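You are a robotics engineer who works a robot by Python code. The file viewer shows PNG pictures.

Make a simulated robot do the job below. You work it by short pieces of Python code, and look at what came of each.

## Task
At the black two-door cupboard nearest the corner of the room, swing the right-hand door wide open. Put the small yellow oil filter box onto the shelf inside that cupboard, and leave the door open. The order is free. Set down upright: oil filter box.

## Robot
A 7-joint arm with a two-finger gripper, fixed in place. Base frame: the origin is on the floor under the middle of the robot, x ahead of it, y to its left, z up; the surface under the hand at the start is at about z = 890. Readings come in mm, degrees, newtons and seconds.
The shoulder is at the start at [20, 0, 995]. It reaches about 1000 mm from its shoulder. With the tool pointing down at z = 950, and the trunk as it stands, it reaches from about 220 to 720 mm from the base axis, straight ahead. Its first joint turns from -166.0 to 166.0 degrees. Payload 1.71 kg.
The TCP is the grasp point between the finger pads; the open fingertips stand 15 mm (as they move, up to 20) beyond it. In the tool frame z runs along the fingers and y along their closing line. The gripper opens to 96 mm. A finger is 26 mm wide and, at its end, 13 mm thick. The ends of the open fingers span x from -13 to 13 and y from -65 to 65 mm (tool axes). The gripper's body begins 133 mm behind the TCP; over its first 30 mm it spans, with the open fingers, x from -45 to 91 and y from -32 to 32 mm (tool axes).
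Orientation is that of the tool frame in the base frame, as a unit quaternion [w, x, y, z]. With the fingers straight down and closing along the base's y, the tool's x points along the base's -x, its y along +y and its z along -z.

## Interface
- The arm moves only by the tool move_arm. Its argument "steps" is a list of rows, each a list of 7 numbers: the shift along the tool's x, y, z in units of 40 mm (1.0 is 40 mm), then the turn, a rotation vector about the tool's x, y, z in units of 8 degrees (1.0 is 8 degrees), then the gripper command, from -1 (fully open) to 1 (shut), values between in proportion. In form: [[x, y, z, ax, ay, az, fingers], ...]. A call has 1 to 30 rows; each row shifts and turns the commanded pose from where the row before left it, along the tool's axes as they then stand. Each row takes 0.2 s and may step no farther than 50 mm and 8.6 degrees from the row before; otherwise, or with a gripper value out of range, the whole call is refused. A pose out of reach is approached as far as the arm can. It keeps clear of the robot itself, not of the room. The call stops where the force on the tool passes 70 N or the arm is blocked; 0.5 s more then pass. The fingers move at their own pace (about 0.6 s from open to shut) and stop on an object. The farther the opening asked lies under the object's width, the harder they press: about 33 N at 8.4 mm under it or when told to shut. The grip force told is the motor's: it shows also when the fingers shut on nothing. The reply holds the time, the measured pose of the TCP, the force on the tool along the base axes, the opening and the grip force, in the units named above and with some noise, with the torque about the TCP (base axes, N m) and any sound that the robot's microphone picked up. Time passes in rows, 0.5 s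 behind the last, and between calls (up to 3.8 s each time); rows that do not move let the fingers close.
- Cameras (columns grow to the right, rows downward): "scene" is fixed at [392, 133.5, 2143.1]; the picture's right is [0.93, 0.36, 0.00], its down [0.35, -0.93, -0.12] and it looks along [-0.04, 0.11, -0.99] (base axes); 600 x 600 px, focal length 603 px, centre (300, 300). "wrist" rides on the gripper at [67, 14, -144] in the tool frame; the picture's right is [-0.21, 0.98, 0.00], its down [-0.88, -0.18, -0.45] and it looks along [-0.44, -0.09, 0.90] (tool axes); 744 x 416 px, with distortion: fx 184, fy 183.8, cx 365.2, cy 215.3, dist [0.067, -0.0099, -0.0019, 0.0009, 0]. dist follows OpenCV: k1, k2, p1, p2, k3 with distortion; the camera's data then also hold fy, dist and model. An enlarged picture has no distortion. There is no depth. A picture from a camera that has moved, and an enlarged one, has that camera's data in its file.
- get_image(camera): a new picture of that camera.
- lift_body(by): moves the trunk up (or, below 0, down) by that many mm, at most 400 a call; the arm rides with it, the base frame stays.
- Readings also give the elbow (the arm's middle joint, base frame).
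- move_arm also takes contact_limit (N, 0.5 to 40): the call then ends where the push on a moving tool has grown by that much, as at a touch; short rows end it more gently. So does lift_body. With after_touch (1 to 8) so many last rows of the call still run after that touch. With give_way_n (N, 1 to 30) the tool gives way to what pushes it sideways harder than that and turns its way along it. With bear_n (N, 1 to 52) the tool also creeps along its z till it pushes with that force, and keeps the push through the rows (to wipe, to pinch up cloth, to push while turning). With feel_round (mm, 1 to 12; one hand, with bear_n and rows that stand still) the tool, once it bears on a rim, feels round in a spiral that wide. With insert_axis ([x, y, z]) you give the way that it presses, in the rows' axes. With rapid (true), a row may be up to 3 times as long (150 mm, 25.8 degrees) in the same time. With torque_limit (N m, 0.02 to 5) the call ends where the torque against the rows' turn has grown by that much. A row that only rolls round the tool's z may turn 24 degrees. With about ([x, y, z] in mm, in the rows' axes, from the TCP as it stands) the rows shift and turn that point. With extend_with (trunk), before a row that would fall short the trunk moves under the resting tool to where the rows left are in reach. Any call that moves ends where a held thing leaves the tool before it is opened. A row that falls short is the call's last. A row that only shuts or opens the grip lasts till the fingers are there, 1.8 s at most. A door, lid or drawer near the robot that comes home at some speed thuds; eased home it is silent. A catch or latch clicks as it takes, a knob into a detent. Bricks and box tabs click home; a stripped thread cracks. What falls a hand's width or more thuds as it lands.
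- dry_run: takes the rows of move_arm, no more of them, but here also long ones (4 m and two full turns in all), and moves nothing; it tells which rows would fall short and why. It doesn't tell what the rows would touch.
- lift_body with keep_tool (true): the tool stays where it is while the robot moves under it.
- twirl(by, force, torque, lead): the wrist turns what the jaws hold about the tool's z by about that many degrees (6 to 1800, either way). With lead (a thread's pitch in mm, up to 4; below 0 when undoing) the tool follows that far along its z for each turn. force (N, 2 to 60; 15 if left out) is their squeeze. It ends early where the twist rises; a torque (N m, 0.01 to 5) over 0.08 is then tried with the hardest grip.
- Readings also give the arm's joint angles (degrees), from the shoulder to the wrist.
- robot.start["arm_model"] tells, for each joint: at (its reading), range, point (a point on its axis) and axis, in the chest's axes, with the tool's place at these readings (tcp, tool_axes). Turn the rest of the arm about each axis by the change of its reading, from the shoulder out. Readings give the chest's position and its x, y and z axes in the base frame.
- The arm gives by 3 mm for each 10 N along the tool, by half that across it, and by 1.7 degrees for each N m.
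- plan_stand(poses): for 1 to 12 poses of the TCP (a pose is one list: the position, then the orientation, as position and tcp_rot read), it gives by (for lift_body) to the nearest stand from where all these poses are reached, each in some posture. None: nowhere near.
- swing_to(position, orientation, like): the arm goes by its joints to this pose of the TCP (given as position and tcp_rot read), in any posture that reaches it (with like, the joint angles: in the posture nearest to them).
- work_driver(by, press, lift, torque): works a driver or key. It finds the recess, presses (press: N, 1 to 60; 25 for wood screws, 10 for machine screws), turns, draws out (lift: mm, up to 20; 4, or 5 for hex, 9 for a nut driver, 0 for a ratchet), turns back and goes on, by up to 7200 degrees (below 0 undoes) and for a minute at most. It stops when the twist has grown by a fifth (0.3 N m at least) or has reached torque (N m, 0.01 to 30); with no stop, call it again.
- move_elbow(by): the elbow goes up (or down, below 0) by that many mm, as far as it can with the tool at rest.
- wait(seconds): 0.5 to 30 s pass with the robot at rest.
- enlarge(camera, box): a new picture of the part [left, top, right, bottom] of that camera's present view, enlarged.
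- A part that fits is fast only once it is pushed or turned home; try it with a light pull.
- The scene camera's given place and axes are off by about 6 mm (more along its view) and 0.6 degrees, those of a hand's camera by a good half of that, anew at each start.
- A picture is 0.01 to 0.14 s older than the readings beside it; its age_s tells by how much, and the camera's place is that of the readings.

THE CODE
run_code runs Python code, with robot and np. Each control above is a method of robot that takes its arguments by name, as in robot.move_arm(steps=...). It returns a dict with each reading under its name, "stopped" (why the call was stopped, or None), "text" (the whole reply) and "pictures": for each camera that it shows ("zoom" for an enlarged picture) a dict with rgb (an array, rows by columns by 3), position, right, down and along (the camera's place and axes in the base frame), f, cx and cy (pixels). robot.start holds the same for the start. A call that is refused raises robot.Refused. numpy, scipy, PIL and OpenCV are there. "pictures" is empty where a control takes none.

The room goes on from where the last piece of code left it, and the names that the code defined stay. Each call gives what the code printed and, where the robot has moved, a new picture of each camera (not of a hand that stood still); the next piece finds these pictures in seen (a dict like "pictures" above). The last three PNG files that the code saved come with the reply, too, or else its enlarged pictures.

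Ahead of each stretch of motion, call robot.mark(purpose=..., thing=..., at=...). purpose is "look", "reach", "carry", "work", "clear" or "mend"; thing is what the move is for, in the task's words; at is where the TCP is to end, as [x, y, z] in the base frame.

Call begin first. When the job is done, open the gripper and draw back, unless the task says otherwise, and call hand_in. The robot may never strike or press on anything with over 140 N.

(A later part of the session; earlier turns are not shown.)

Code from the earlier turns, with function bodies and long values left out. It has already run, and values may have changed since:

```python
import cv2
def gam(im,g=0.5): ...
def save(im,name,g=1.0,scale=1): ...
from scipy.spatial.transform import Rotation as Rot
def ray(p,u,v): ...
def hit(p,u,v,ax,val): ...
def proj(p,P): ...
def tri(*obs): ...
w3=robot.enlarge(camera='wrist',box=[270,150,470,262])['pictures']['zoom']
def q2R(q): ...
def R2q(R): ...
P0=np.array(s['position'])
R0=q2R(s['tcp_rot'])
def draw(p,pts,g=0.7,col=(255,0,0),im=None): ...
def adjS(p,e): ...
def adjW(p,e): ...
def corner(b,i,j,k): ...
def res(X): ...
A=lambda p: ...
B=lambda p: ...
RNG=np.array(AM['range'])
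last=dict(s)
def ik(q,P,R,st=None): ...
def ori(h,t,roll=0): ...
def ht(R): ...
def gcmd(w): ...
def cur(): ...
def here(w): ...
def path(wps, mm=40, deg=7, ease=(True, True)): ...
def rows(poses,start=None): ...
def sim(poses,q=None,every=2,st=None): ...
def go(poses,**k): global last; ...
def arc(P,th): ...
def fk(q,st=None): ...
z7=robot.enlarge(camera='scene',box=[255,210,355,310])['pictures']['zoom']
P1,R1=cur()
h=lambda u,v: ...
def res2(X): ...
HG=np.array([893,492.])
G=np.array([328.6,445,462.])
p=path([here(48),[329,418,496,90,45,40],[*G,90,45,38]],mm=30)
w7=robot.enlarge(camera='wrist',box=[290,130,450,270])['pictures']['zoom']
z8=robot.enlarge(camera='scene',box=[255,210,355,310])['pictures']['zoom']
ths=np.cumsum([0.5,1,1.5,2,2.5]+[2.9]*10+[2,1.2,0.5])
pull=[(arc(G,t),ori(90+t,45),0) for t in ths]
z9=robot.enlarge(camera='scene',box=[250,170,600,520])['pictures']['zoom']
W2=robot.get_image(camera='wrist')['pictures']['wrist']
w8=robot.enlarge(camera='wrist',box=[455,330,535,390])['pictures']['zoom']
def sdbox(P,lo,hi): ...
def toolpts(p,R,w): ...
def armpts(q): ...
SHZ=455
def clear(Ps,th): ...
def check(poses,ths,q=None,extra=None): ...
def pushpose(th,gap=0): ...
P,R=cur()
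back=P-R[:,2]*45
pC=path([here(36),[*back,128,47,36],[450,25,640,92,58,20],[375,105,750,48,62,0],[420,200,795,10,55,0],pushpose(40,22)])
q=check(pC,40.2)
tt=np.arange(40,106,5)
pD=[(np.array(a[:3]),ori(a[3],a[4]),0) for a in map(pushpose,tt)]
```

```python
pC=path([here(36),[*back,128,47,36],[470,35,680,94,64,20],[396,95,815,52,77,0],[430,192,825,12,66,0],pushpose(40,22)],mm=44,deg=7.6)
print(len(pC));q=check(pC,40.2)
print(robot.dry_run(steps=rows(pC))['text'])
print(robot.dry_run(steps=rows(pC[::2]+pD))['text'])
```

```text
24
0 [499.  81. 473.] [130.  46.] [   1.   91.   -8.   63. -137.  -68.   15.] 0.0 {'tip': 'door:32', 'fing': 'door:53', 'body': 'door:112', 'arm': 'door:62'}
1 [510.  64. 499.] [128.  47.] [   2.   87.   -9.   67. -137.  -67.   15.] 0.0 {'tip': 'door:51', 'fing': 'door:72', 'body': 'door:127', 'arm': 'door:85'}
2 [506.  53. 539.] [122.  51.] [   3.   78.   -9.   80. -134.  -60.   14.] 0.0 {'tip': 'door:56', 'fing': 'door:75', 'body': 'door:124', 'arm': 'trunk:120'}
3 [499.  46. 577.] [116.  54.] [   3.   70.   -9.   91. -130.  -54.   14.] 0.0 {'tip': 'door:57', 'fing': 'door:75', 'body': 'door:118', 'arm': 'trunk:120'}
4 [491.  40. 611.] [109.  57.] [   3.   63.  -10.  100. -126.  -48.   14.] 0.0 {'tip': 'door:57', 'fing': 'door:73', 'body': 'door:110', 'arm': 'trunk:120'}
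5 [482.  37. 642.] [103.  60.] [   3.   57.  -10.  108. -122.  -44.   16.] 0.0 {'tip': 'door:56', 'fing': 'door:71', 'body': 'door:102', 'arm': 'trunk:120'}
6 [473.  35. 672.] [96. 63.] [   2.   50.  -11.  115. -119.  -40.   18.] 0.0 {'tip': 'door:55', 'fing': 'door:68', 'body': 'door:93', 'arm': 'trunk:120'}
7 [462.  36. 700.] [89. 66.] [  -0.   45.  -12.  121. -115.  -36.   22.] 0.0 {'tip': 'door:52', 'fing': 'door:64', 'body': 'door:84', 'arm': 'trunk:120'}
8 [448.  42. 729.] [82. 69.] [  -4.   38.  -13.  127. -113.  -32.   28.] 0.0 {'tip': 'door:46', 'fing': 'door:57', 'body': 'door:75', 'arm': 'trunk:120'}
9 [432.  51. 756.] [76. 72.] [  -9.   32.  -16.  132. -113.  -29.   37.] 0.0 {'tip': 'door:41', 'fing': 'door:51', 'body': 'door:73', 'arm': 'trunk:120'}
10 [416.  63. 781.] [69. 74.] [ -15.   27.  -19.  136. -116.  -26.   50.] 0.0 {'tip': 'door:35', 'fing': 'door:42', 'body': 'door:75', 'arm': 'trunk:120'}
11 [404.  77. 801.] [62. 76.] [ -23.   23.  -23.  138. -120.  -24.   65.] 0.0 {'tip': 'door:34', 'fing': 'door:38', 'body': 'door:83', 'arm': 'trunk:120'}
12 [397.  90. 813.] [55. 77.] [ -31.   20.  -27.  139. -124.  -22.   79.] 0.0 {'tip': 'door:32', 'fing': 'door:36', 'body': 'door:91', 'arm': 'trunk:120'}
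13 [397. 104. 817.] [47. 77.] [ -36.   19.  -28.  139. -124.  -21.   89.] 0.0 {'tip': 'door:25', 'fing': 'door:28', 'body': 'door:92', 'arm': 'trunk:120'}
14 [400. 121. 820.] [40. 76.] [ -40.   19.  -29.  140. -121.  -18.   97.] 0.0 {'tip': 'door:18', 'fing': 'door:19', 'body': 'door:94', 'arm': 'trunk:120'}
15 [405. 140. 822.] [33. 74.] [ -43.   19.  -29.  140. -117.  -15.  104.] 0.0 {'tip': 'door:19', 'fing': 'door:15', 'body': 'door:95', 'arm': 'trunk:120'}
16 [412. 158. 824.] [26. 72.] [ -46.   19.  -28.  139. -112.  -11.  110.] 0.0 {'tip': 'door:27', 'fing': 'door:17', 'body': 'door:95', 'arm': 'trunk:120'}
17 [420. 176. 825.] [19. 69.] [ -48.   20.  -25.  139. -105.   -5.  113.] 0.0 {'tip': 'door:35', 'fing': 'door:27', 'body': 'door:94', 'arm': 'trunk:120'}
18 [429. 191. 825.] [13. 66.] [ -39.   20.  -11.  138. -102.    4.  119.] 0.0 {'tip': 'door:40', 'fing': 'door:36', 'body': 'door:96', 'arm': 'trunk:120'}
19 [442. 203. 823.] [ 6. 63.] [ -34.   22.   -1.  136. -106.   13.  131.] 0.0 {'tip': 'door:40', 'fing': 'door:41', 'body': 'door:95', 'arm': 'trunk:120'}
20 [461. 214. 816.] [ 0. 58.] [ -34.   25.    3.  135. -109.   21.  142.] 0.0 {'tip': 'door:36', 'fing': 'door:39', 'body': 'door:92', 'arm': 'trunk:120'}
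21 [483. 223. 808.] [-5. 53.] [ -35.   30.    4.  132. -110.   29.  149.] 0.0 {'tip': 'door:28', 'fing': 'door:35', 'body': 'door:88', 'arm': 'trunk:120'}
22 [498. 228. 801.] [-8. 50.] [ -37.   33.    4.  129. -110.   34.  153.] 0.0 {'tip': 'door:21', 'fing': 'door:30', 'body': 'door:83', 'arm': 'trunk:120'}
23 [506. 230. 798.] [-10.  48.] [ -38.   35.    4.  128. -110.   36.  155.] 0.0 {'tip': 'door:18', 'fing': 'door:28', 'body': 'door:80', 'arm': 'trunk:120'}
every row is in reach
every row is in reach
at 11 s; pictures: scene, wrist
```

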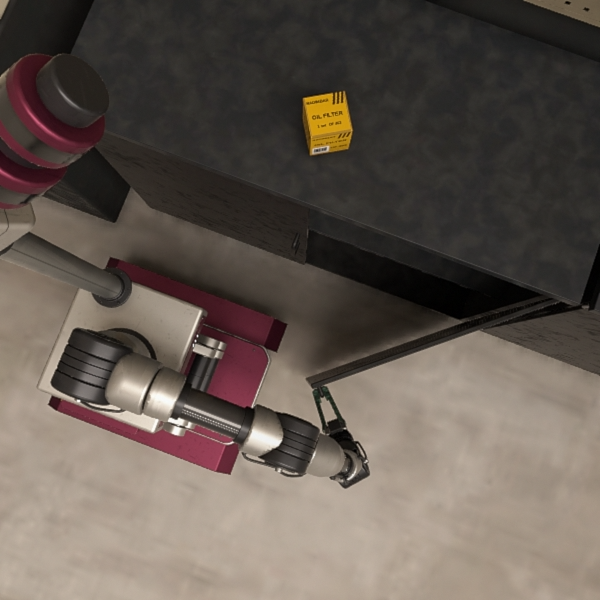

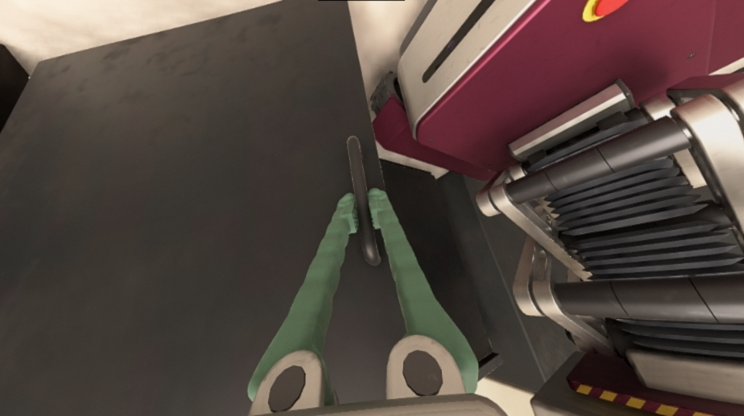

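```python
WT=np.array([1,1,0.25,1,1,1,1.])
def ik(q,P,R,st=None):
    q=np.array(q,float)
    for _ in range(40):
        p,r,pts,axs=fk(q,st)
        e=np.r_[(P-p)/300,Rot.from_matrix(R@r.T).as_rotvec()]
        if np.linalg.norm(e)<1e-4:break
        J=np.array([np.r_[np.cross(axs[i],p-pts[i])/300,axs[i]] for i in range(7)]).T*WT
        q=np.clip(q+WT*np.degrees(J.T@np.linalg.solve(J@J.T+1e-3*np.eye(6),e)),RNG[:,0],RNG[:,1])
    return q,np.linalg.norm(e)
pC=path([here(36),[*back,128,47,36],[455,32,600,94,62,20],[381,105,690,54,73,0],[420,212,755,14,65,0],pushpose(40,22)],mm=44,deg=7.6)
print(len(pC));q=check(pC,40.2)
WT[2]=1;sim(pC);WT[2]=0.25
print(robot.dry_run(steps=rows(pC))['text'])
print(robot.dry_run(steps=rows(pC[::2]+pD))['text'])
```

```text
23
0 [499.  81. 473.] [130.  46.] [   1.   91.   -8.   63. -138.  -68.   15.] 0.0 {'tip': 'door:32', 'fing': 'door:53', 'body': 'door:111', 'arm': 'door:63'}
1 [510.  63. 500.] [127.  48.] [   3.   86.   -8.   67. -138.  -66.   16.] 0.0 {'tip': 'door:51', 'fing': 'door:72', 'body': 'door:127', 'arm': 'door:90'}
2 [502.  50. 530.] [121.  51.] [   4.   79.   -8.   80. -134.  -58.   14.] 0.0 {'tip': 'door:56', 'fing': 'door:76', 'body': 'door:124', 'arm': 'trunk:120'}
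3 [491.  42. 550.] [114.  54.] [   5.   73.   -8.   91. -129.  -51.   12.] 0.0 {'tip': 'door:57', 'fing': 'door:75', 'body': 'door:118', 'arm': 'trunk:120'}
4 [479.  37. 568.] [107.  57.] [   6.   68.   -7.  100. -123.  -45.   10.] 0.0 {'tip': 'door:57', 'fing': 'door:74', 'body': 'door:112', 'arm': 'trunk:120'}
5 [466.  33. 584.] [100.  60.] [   6.   64.   -7.  108. -116.  -39.    8.] 0.0 {'tip': 'door:58', 'fing': 'door:73', 'body': 'door:107', 'arm': 'trunk:120'}
6 [454.  32. 602.] [93. 62.] [   6.   59.   -7.  115. -107.  -35.    5.] 0.0 {'tip': 'door:58', 'fing': 'door:72', 'body': 'door:102', 'arm': 'trunk:120'}
7 [439.  37. 620.] [86. 65.] [  5.  55.  -6. 123. -96. -31.   2.] 0.0 {'tip': 'door:53', 'fing': 'door:66', 'body': 'door:91', 'arm': 'trunk:120'}
8 [422.  47. 637.] [79. 67.] [  2.  51.  -6. 129. -83. -28.  -2.] 0.0 {'tip': 'door:45', 'fing': 'door:56', 'body': 'door:74', 'arm': 'door:106'}
9 [405.  62. 653.] [72. 70.] [ -1.  48.  -6. 135. -70. -26.  -6.] 0.0 {'tip': 'door:41', 'fing': 'door:48', 'body': 'door:58', 'arm': 'door:93'}
10 [391.  79. 668.] [65. 72.] [ -6.  44.  -6. 140. -57. -24.  -6.] 0.0 {'tip': 'door:41', 'fing': 'door:46', 'body': 'door:45', 'arm': 'door:87'}
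11 [382.  97. 683.] [58. 73.] [-11.  41.  -6. 143. -48. -23.  -3.] 0.0 {'tip': 'door:39', 'fing': 'door:43', 'body': 'door:38', 'arm': 'door:88'}
12 [381. 114. 697.] [50. 73.] [-16.  39.  -6. 144. -41. -22.   1.] 0.0 {'tip': 'door:36', 'fing': 'door:37', 'body': 'trunk:32', 'arm': 'door:88'}
13 [385. 135. 709.] [43. 72.] [-21.  36.  -6. 145. -33. -21.   6.] 0.0 {'tip': 'door:35', 'fing': 'door:32', 'body': 'door:23', 'arm': 'door:90'}
14 [391. 158. 721.] [36. 71.] [-26.  35.  -6. 144. -24. -19.  10.] 0.0 {'tip': 'door:42', 'fing': 'door:32', 'body': 'door:19', 'arm': 'door:96'}
15 [399. 180. 732.] [28. 69.] [-32.  33.  -7. 143. -13. -18.  11.] 0.0 {'tip': 'door:53', 'fing': 'door:36', 'body': 'door:28', 'arm': 'door:105'}
16 [409. 199. 743.] [21. 67.] [-37.  32.  -8. 141.   0. -16.  10.] 0.0 {'tip': 'door:60', 'fing': 'door:44', 'body': 'trunk:43', 'arm': 'door:117'}
17 [420. 212. 755.] [14. 65.] [-42.  32. -10. 139.  15. -15.   5.] 0.0 {'tip': 'door:62', 'fing': 'door:52', 'body': 'door:56', 'arm': 'trunk:120'}
18 [435. 219. 767.] [ 7. 62.] [-46.  31. -12. 137.  31. -16.  -1.] 0.0 {'tip': 'door:57', 'fing': 'door:56', 'body': 'door:65', 'arm': 'trunk:120'}
19 [456. 225. 778.] [ 1. 58.] [-50.  32. -14. 135.  45. -18.  -8.] 0.0 {'tip': 'door:47', 'fing': 'door:51', 'body': 'door:72', 'arm': 'trunk:120'}
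20 [480. 228. 788.] [-5. 53.] [-52.  34. -15. 132.  57. -21. -14.] 0.0 {'tip': 'door:34', 'fing': 'door:41', 'body': 'door:77', 'arm': 'trunk:120'}
21 [498. 230. 795.] [-8. 50.] [-53.  35. -15. 129.  64. -24. -17.] 0.0 {'tip': 'door:24', 'fing': 'door:33', 'body': 'door:80', 'arm': 'trunk:120'}
22 [506. 230. 798.] [-10.  48.] [-54.  36. -16. 128.  67. -26. -18.] 0.0 {'tip': 'door:18', 'fing': 'door:28', 'body': 'door:80', 'arm': 'trunk:120'}
0 [498.7  80.8 473.4] q [   1.   91.   -8.   63. -137.  -68.   15.] elb [437. -14. 943.] wr [614. -58. 657.] 0.0
2 [502.3  50.  529.7] q [   3.   79.   -9.   80. -133.  -58.   13.] elb [ 438.  -29. 1030.] wr [585. -88. 730.] 0.0
4 [478.8  36.6 567.8] q [   6.   68.   -7.  100. -123.  -44.   10.] elb [ 422.  -44. 1104.] wr [520. -97. 783.] 0.0
6 [453.7  32.  601.9] q [   9.   59.   -4.  115. -110.  -32.    7.] elb [ 399.  -57. 1162.] wr [461. -87. 829.] 0.0
8 [422.   47.2 636.5] q [ 11.  51.   4. 129. -84. -20.  -4.] elb [ 371.  -61. 1212.] wr [404. -50. 874.] 0.0
10 [391.   78.9 668. ] q [ -0.  44.   1. 140. -51. -21. -14.] elb [ 348.    2. 1251.] wr [357.   6. 912.] 0.0
12 [381.5 113.8 696.8] q [-11.  38.  -0. 144. -34. -20.  -6.] elb [ 316.   53. 1282.] wr [333.  56. 942.] 0.0
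14 [390.9 158.  721. ] q [-22.  34.  -2. 144. -17. -18.   2.] elb [ 282.   97. 1301.] wr [323. 109. 964.] 0.0
16 [408.7 199.5 743.2] q [-37.  32.  -7. 141.   1. -16.   8.] elb [ 243.  143. 1311.] wr [316. 164. 980.] 0.0
18 [435.3 219.  766.6] q [-52.  32. -19. 137.  19. -14.  12.] elb [ 202.  186. 1313.] wr [315. 204. 993.] 0.0
20 [480.3 228.4 788.1] q [-68.  38. -34. 132.  35. -13.  13.] elb [ 164.  242. 1292.] wr [326. 241. 994.] 0.0
22 [506.4 229.8 798.2] q [-74.  43. -42. 128.  43. -11.  13.] elb [ 145.  277. 1269.] wr [337. 260. 989.] 0.0
every row is in reach
every row is in reach
at 11 s; pictures: scene, wrist
```

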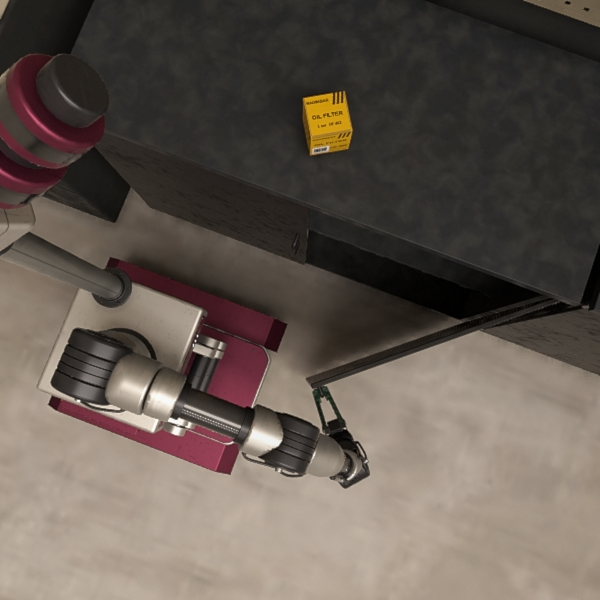

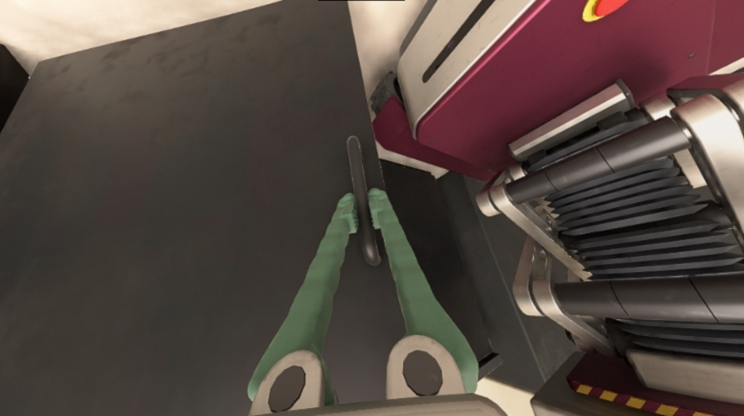

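```python
P,R=cur()
robot.mark(purpose='clear',thing='handle of the right-hand cupboard door',at=back.tolist())
r=go([(P,R,36),((P+back)/2,ori(129,46),36),(back,ori(128,47),36)])
if r['stopped'] is None and np.linalg.norm(r['contact_force'])<3:
    pC=path([here(36),[455,32,600,94,62,20],[379,106,690,54,73,0],[418,214,755,14,65,0],pushpose(40,22)],mm=44,deg=7.6)
    t=robot.dry_run(steps=rows(pC))['text'];print(t)
    if t.startswith('every'):
        robot.mark(purpose='reach',thing='inner face of the right-hand cupboard door',at=pC[-1][0].tolist())
        r=go(pC)
W3=robot.get_image(camera='wrist')['pictures']['wrist']
z10=robot.enlarge(camera='scene',box=[250,170,600,520])['pictures']['zoom']
save(z10['rgb'],'a.png',0.6,2);save(W3['rgb'],'b.png',0.6,2)
```

```text
t: 13.4
position: [511.3, 69.8, 494.5]
tcp_rot: [-0.163, 0.837, -0.408, -0.328]
contact_force: [0.0, 0.5, 0.0]
torque: [-0.02, -0.02, 0.05]
grip_width: 36.2
grasp_force: 0.0
joint angles: [1.6, 87.5, -9.2, 66.1, -136.3, -67.0, 14.6]
elbow: [425.8, -19.1, 976.6]
joints allow a turn about the tool's z of: [160.0, -200.0]
trunk travel left (down, up): [-74.0, 311.0]
chest position: [15.9, 0.4, 994.6]
chest axes: [[0.9999, 0.0, -0.0167], [0.0, 1.0, -0.0002], [0.0167, 0.0002, 0.9999]]
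head/tilt/roll [127.9  47.1  -0.3]
every row is in reach
t: 18.6
position: [505.9, 228.7, 797.8]
tcp_rot: [0.357, 0.082, 0.93, -0.03]
contact_force: [0.3, -1.3, -0.1]
torque: [0.04, -0.04, -0.01]
grip_width: 0.0
grasp_force: 31.1
joint angles: [-76.2, 44.0, -44.8, 128.3, 33.3, -10.3, 23.6]
elbow: [118.3, 285.6, 1267.9]
joints allow a turn about the tool's z of: [200.0, -220.0]
trunk travel left (down, up): [-74.0, 311.0]
chest position: [15.8, 0.3, 994.7]
chest axes: [[0.9999, 0.0, -0.0166], [0.0, 1.0, 0.0], [0.0166, 0.0, 0.9999]]
head/tilt/roll [-10.   48.    0.2]
at 19 s; pictures: scene, wrist, a.png, b.png
```

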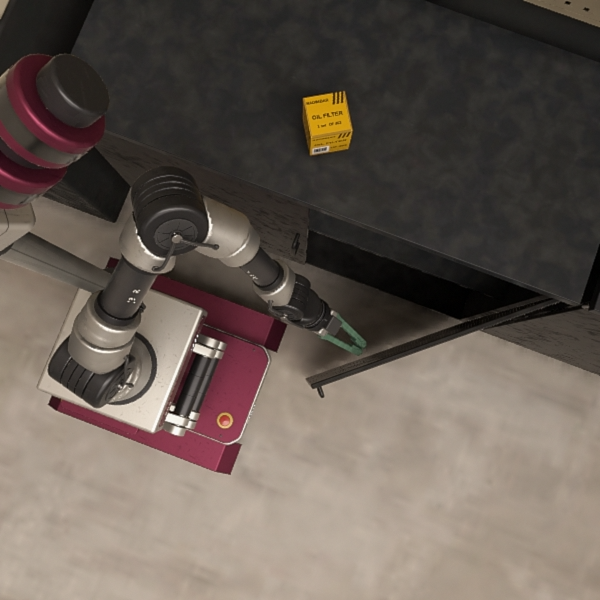

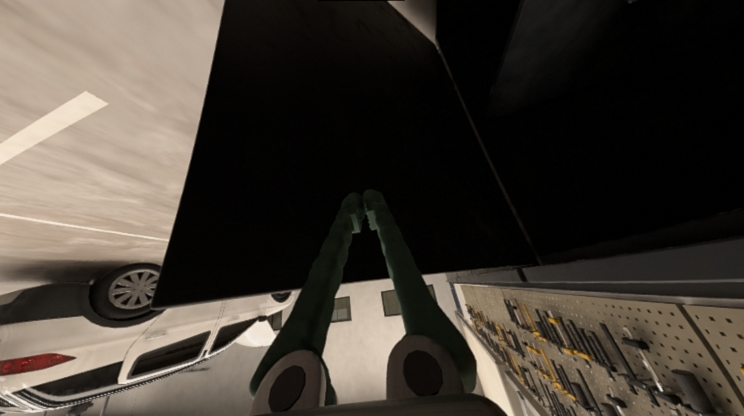

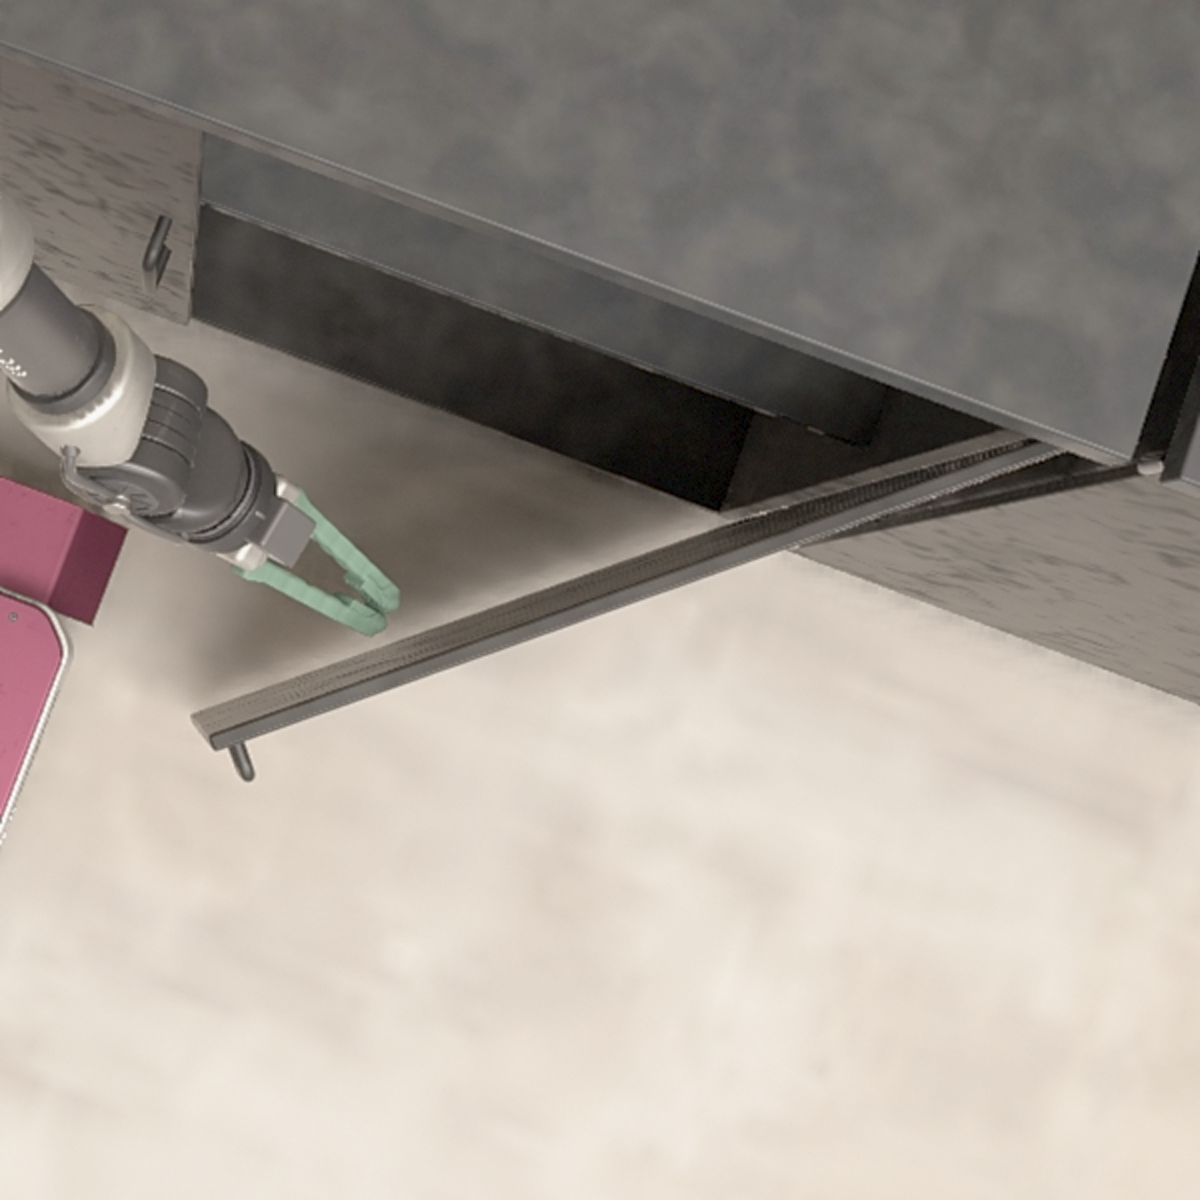

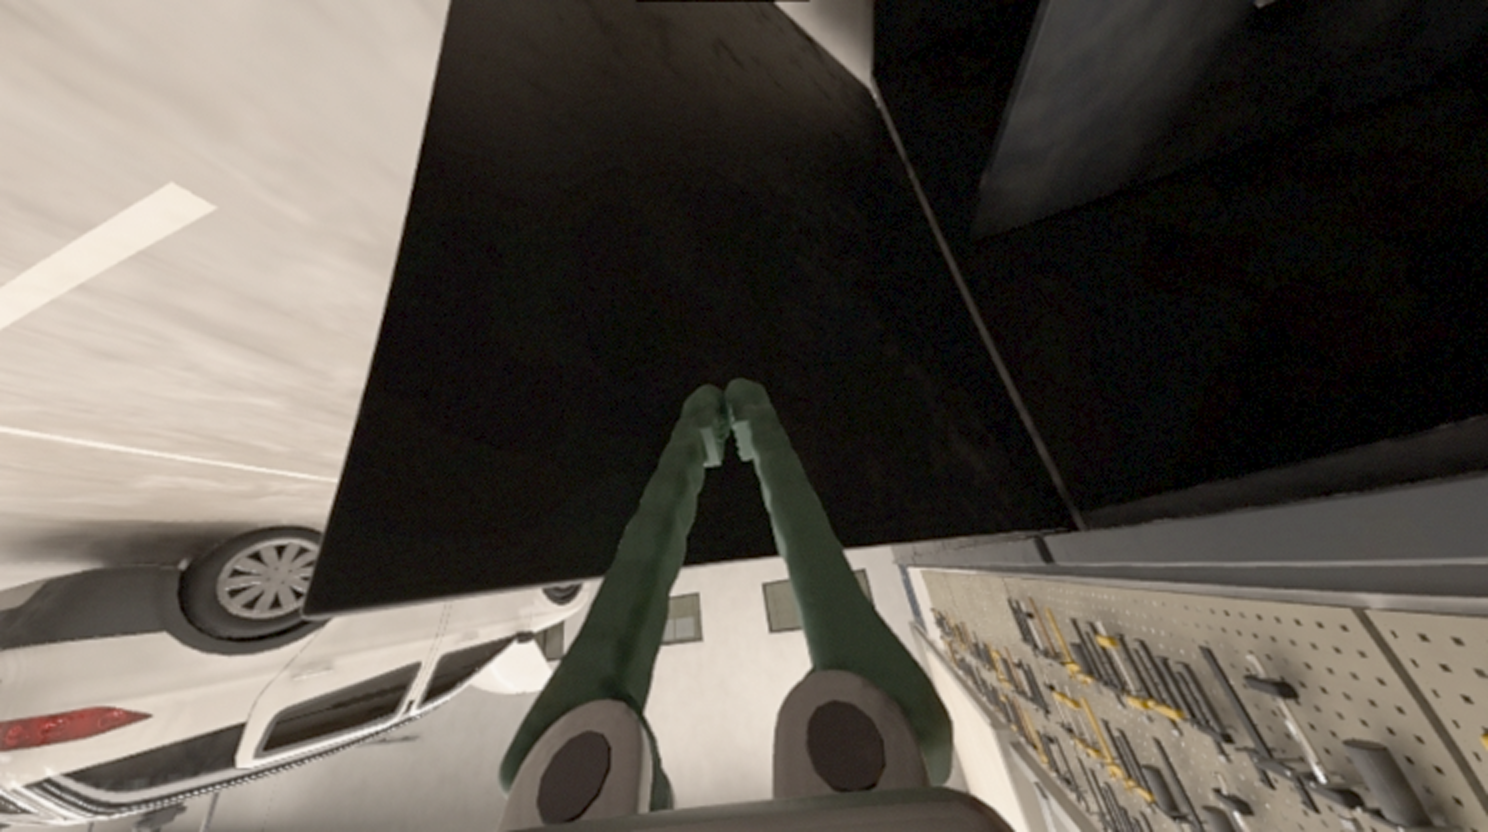

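```python
w9=robot.enlarge(camera='wrist',box=[480,0,744,150])['pictures']['zoom'];save(w9['rgb'],'c.png',0.5,2)
st=[1.0,0.9,0.7,0.7,0.9,1.3,1.8,2.3]+[2.7]*9+[2.5,2.3,2.0,1.7,1.4,1.2,1.0,0.7]
tt=37.3+np.cumsum(st);print(tt[-1],len(tt))
mk=lambda tt:[(np.array(a[:3]),ori(a[3],a[4]),0) for a in map(pushpose,tt)]
pD=mk(tt)
t=robot.dry_run(steps=rows(pD))['text'];print(t)
if t.startswith('every'):
    robot.mark(purpose='work',thing='right-hand cupboard door',at=pD[-1][0].tolist())
    r=go(pD)
W4=robot.get_image(camera='wrist')['pictures']['wrist']
z11=robot.enlarge(camera='scene',box=[250,220,600,570])['pictures']['zoom']
save(z11['rgb'],'a.png',0.6,2);save(W4['rgb'],'b.png',0.6,2)
```

```text
84.0 25
every row is in reach
t: 24.2
position: [818.3, 68.8, 796.9]
tcp_rot: [0.504, -0.011, 0.864, 0.002]
contact_force: [0.4, 0.0, 0.3]
torque: [0.02, -0.02, 0.05]
grip_width: 0.0
grasp_force: 30.6
joint angles: [-22.3, 57.3, -23.8, 93.1, -5.9, -28.7, 25.8]
elbow: [357.0, 123.3, 1182.2]
joints allow a turn about the tool's z of: [300.0, -310.0]
trunk travel left (down, up): [-74.0, 311.0]
chest position: [16.0, 0.1, 994.2]
chest axes: [[0.9999, 0.0, -0.0168], [0.0, 1.0, 0.0001], [0.0168, -0.0001, 0.9999]]
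head/tilt/roll [ 1.2 29.5 -0.4]
at 24 s; pictures: scene, wrist, c.png, a.png, b.png
```

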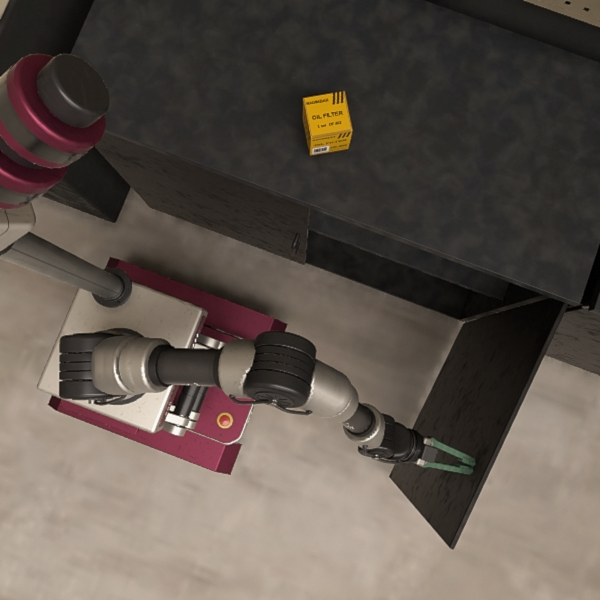

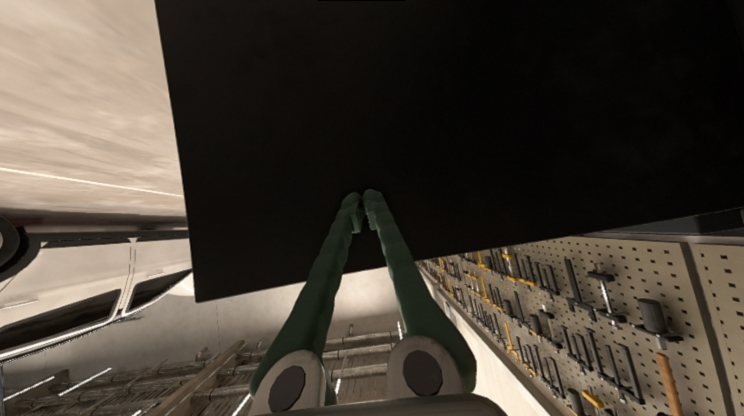

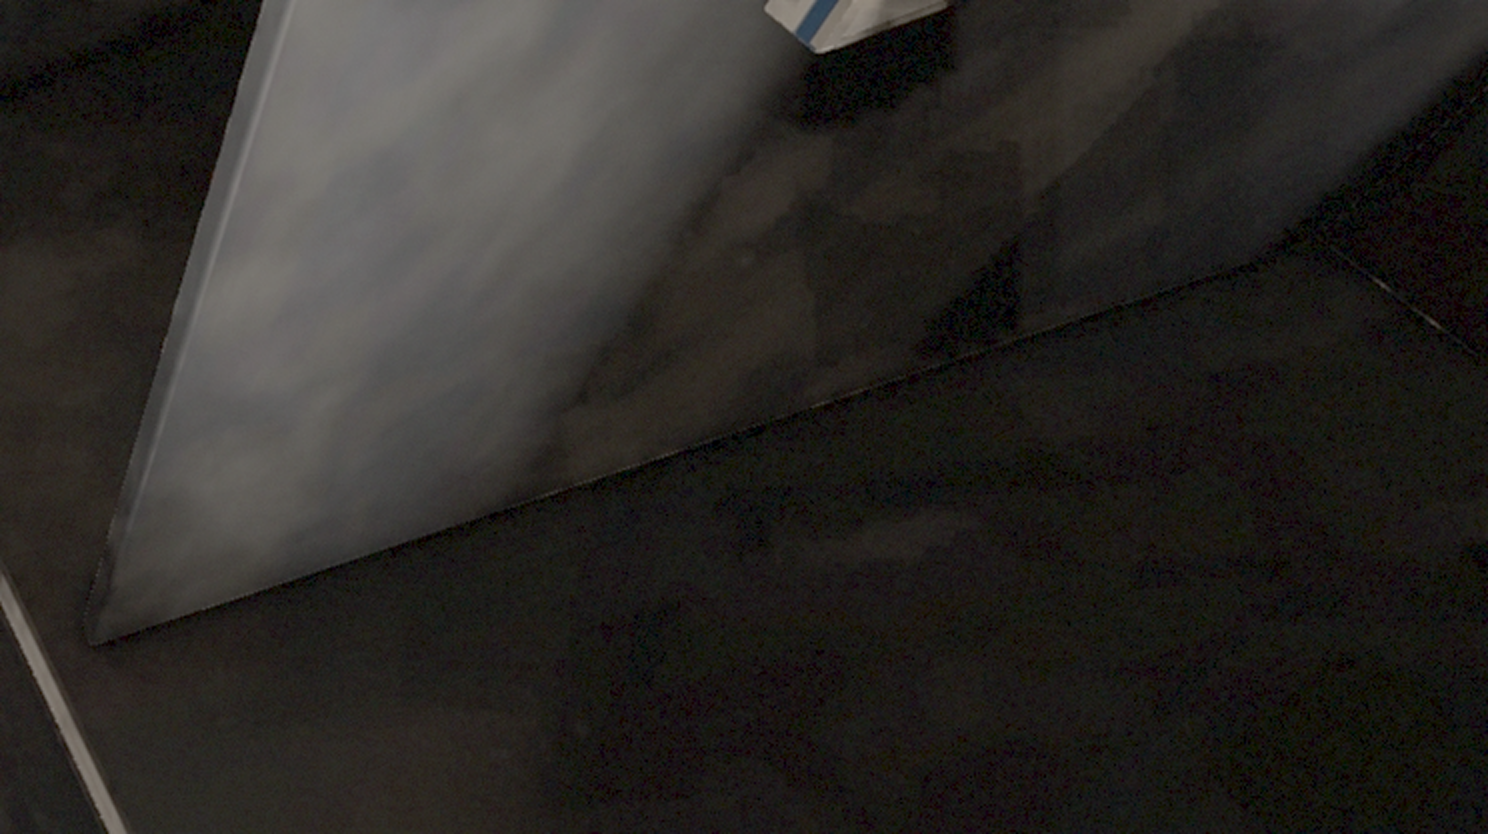

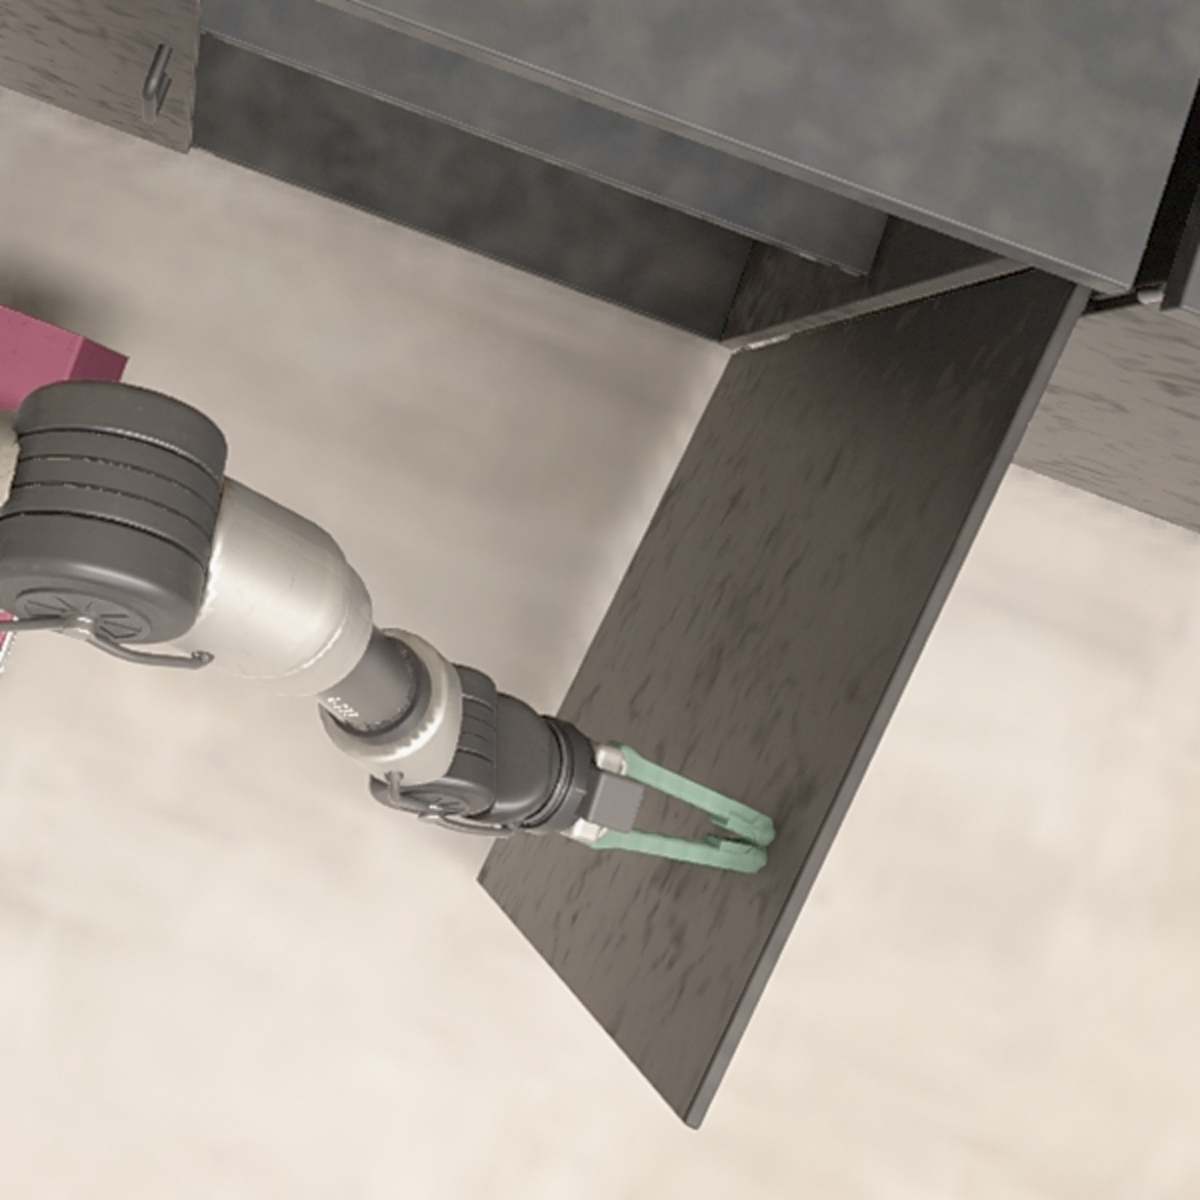

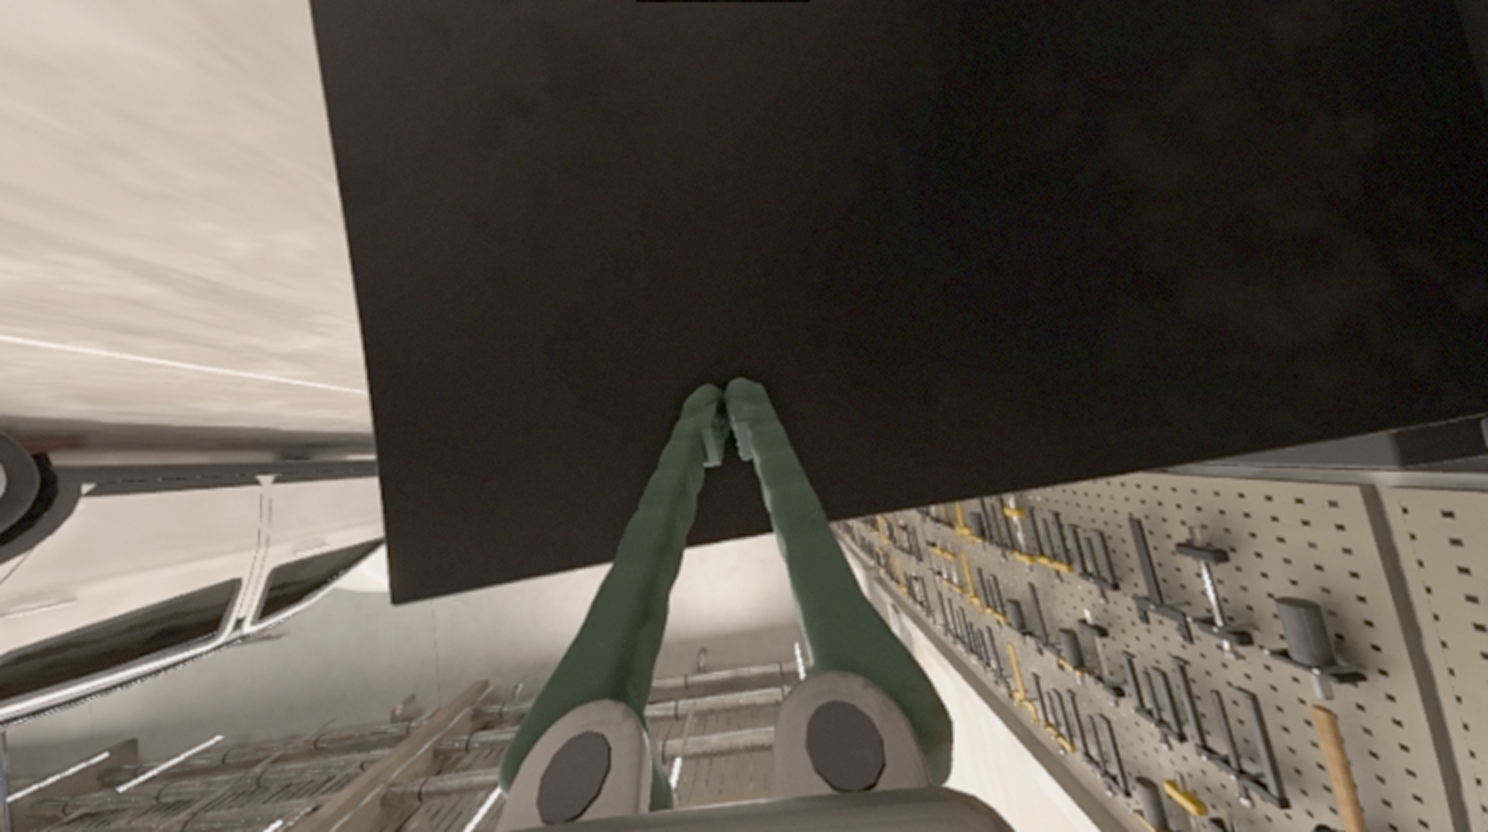

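```python
print('shelf corner',tri((A(z11),*h(868,272)),(B(w9),*h(108,638))))
print('shelf back',hit(B(w9),*h(1260,262),2,455),'carton',[hit(B(w9),*h(*uv),2,z) for uv,z in[((765,10),455),((818,52),480),((818,52),500),((945,8),490)]])
def dang(p,u,v,z=860):
    P=hit(A(p),u,v,2,z);d=P[:2]-HG;return P,np.degrees(np.arctan2(-d[1],-d[0])),np.linalg.norm(d)
print(dang(z11,*h(692,1125)))
pE=mk([87,90,93,96,99,102])
robot.mark(purpose='work',thing='right-hand cupboard door',at=pE[-1][0].tolist())
r=go(pE,contact_limit=7)
```

```text
shelf corner (array([874.1, 520.7, 456.6]), [1.0, 1.0])
shelf back [879.8 954.6 455. ] carton [array([685.1, 669.2, 455. ]), array([685.6, 670.5, 480. ]), array([668.7, 649.5, 500. ]), array([679.2, 690.9, 490. ])]
(array([823.5, -94.7, 860. ]), np.float64(83.24321583508507), np.float64(590.789092220617))
t: 28.7
position: [907.3, 70.9, 795.0]
tcp_rot: [0.538, -0.032, 0.842, 0.024]
contact_force: [-0.7, -0.3, 0.8]
torque: [-0.04, 0.03, 0.02]
grip_width: 0.0
grasp_force: 31.1
joint angles: [-14.2, 66.2, -18.0, 71.4, -11.9, -23.5, 27.2]
elbow: [392.7, 84.2, 1124.3]
joints allow a turn about the tool's z of: [310.0, -310.0]
trunk travel left (down, up): [-74.0, 311.0]
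chest position: [15.9, 0.3, 994.2]
chest axes: [[0.9999, 0.0, -0.0167], [0.0, 1.0, 0.0], [0.0167, 0.0, 0.9999]]
stopped in row 5: the force on the tool changed by as much as was asked; the commanded pose now lies on the row's line, as far along as the tool got
head/tilt/roll [ 4.6 24.8  0.3]
at 29 s; pictures: scene, wrist
```

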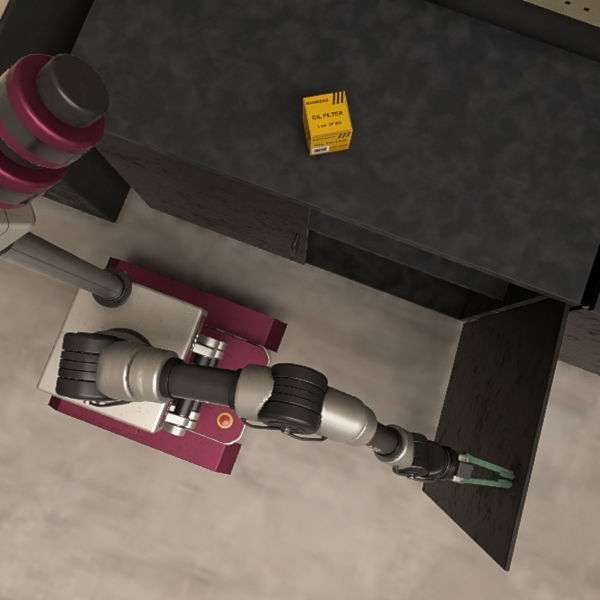

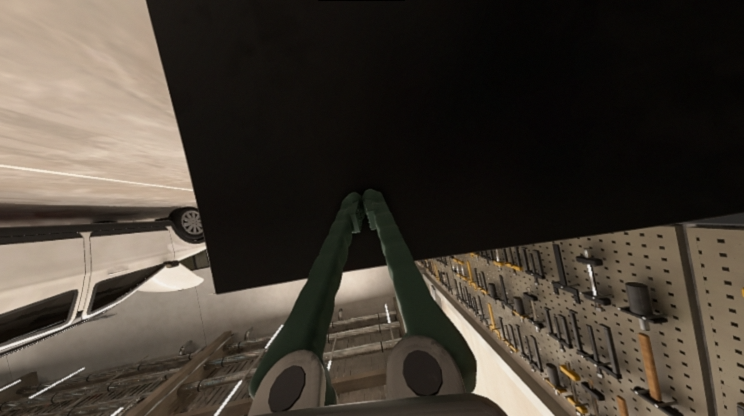

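```python
P5,R5=cur()
z12=robot.enlarge(camera='scene',box=[430,425,530,525])['pictures']['zoom']
z13=robot.enlarge(camera='scene',box=[400,400,600,600])['pictures']['zoom']
def ortho(p,P,R,x=0,sc=6,zr=(-170,40),yr=(-75,75)):
    zz,yy=np.meshgrid(np.arange(zr[0],zr[1],1/sc),np.arange(yr[0],yr[1],1/sc))
    pts=np.stack([np.full(zz.size,x),yy.ravel(),zz.ravel()],1)@R.T+P-p['position']
    c=np.stack([pts@p['right'],pts@p['down'],pts@p['along']],1)
    u=(c[:,0]/c[:,2]*p['f']+p['cx']).reshape(zz.shape).astype(np.float32);v=(c[:,1]/c[:,2]*p['f']+p['cy']).reshape(zz.shape).astype(np.float32)
    im=gam(cv2.remap(p['rgb'],u,v,cv2.INTER_CUBIC),0.7).copy()
    for z in range(zr[0],zr[1],10):
        cv2.putText(im,str(z),((z-zr[0])*sc,12),0,0.4,(255,255,0))
        for y in range(-70,75,10): cv2.circle(im,((z-zr[0])*sc,(y-yr[0])*sc),2 if y and z else 3,(255,0,0) if y and z else (0,0,255),-1)
    return im
save(ortho(A(z12),P5,R5),'a.png');save(ortho(A(z7),P1,R1),'b.png');save(ortho(B(w3),P0,R0),'c.png')
```

```text
at 29 s; pictures: a.png, b.png, c.png
```

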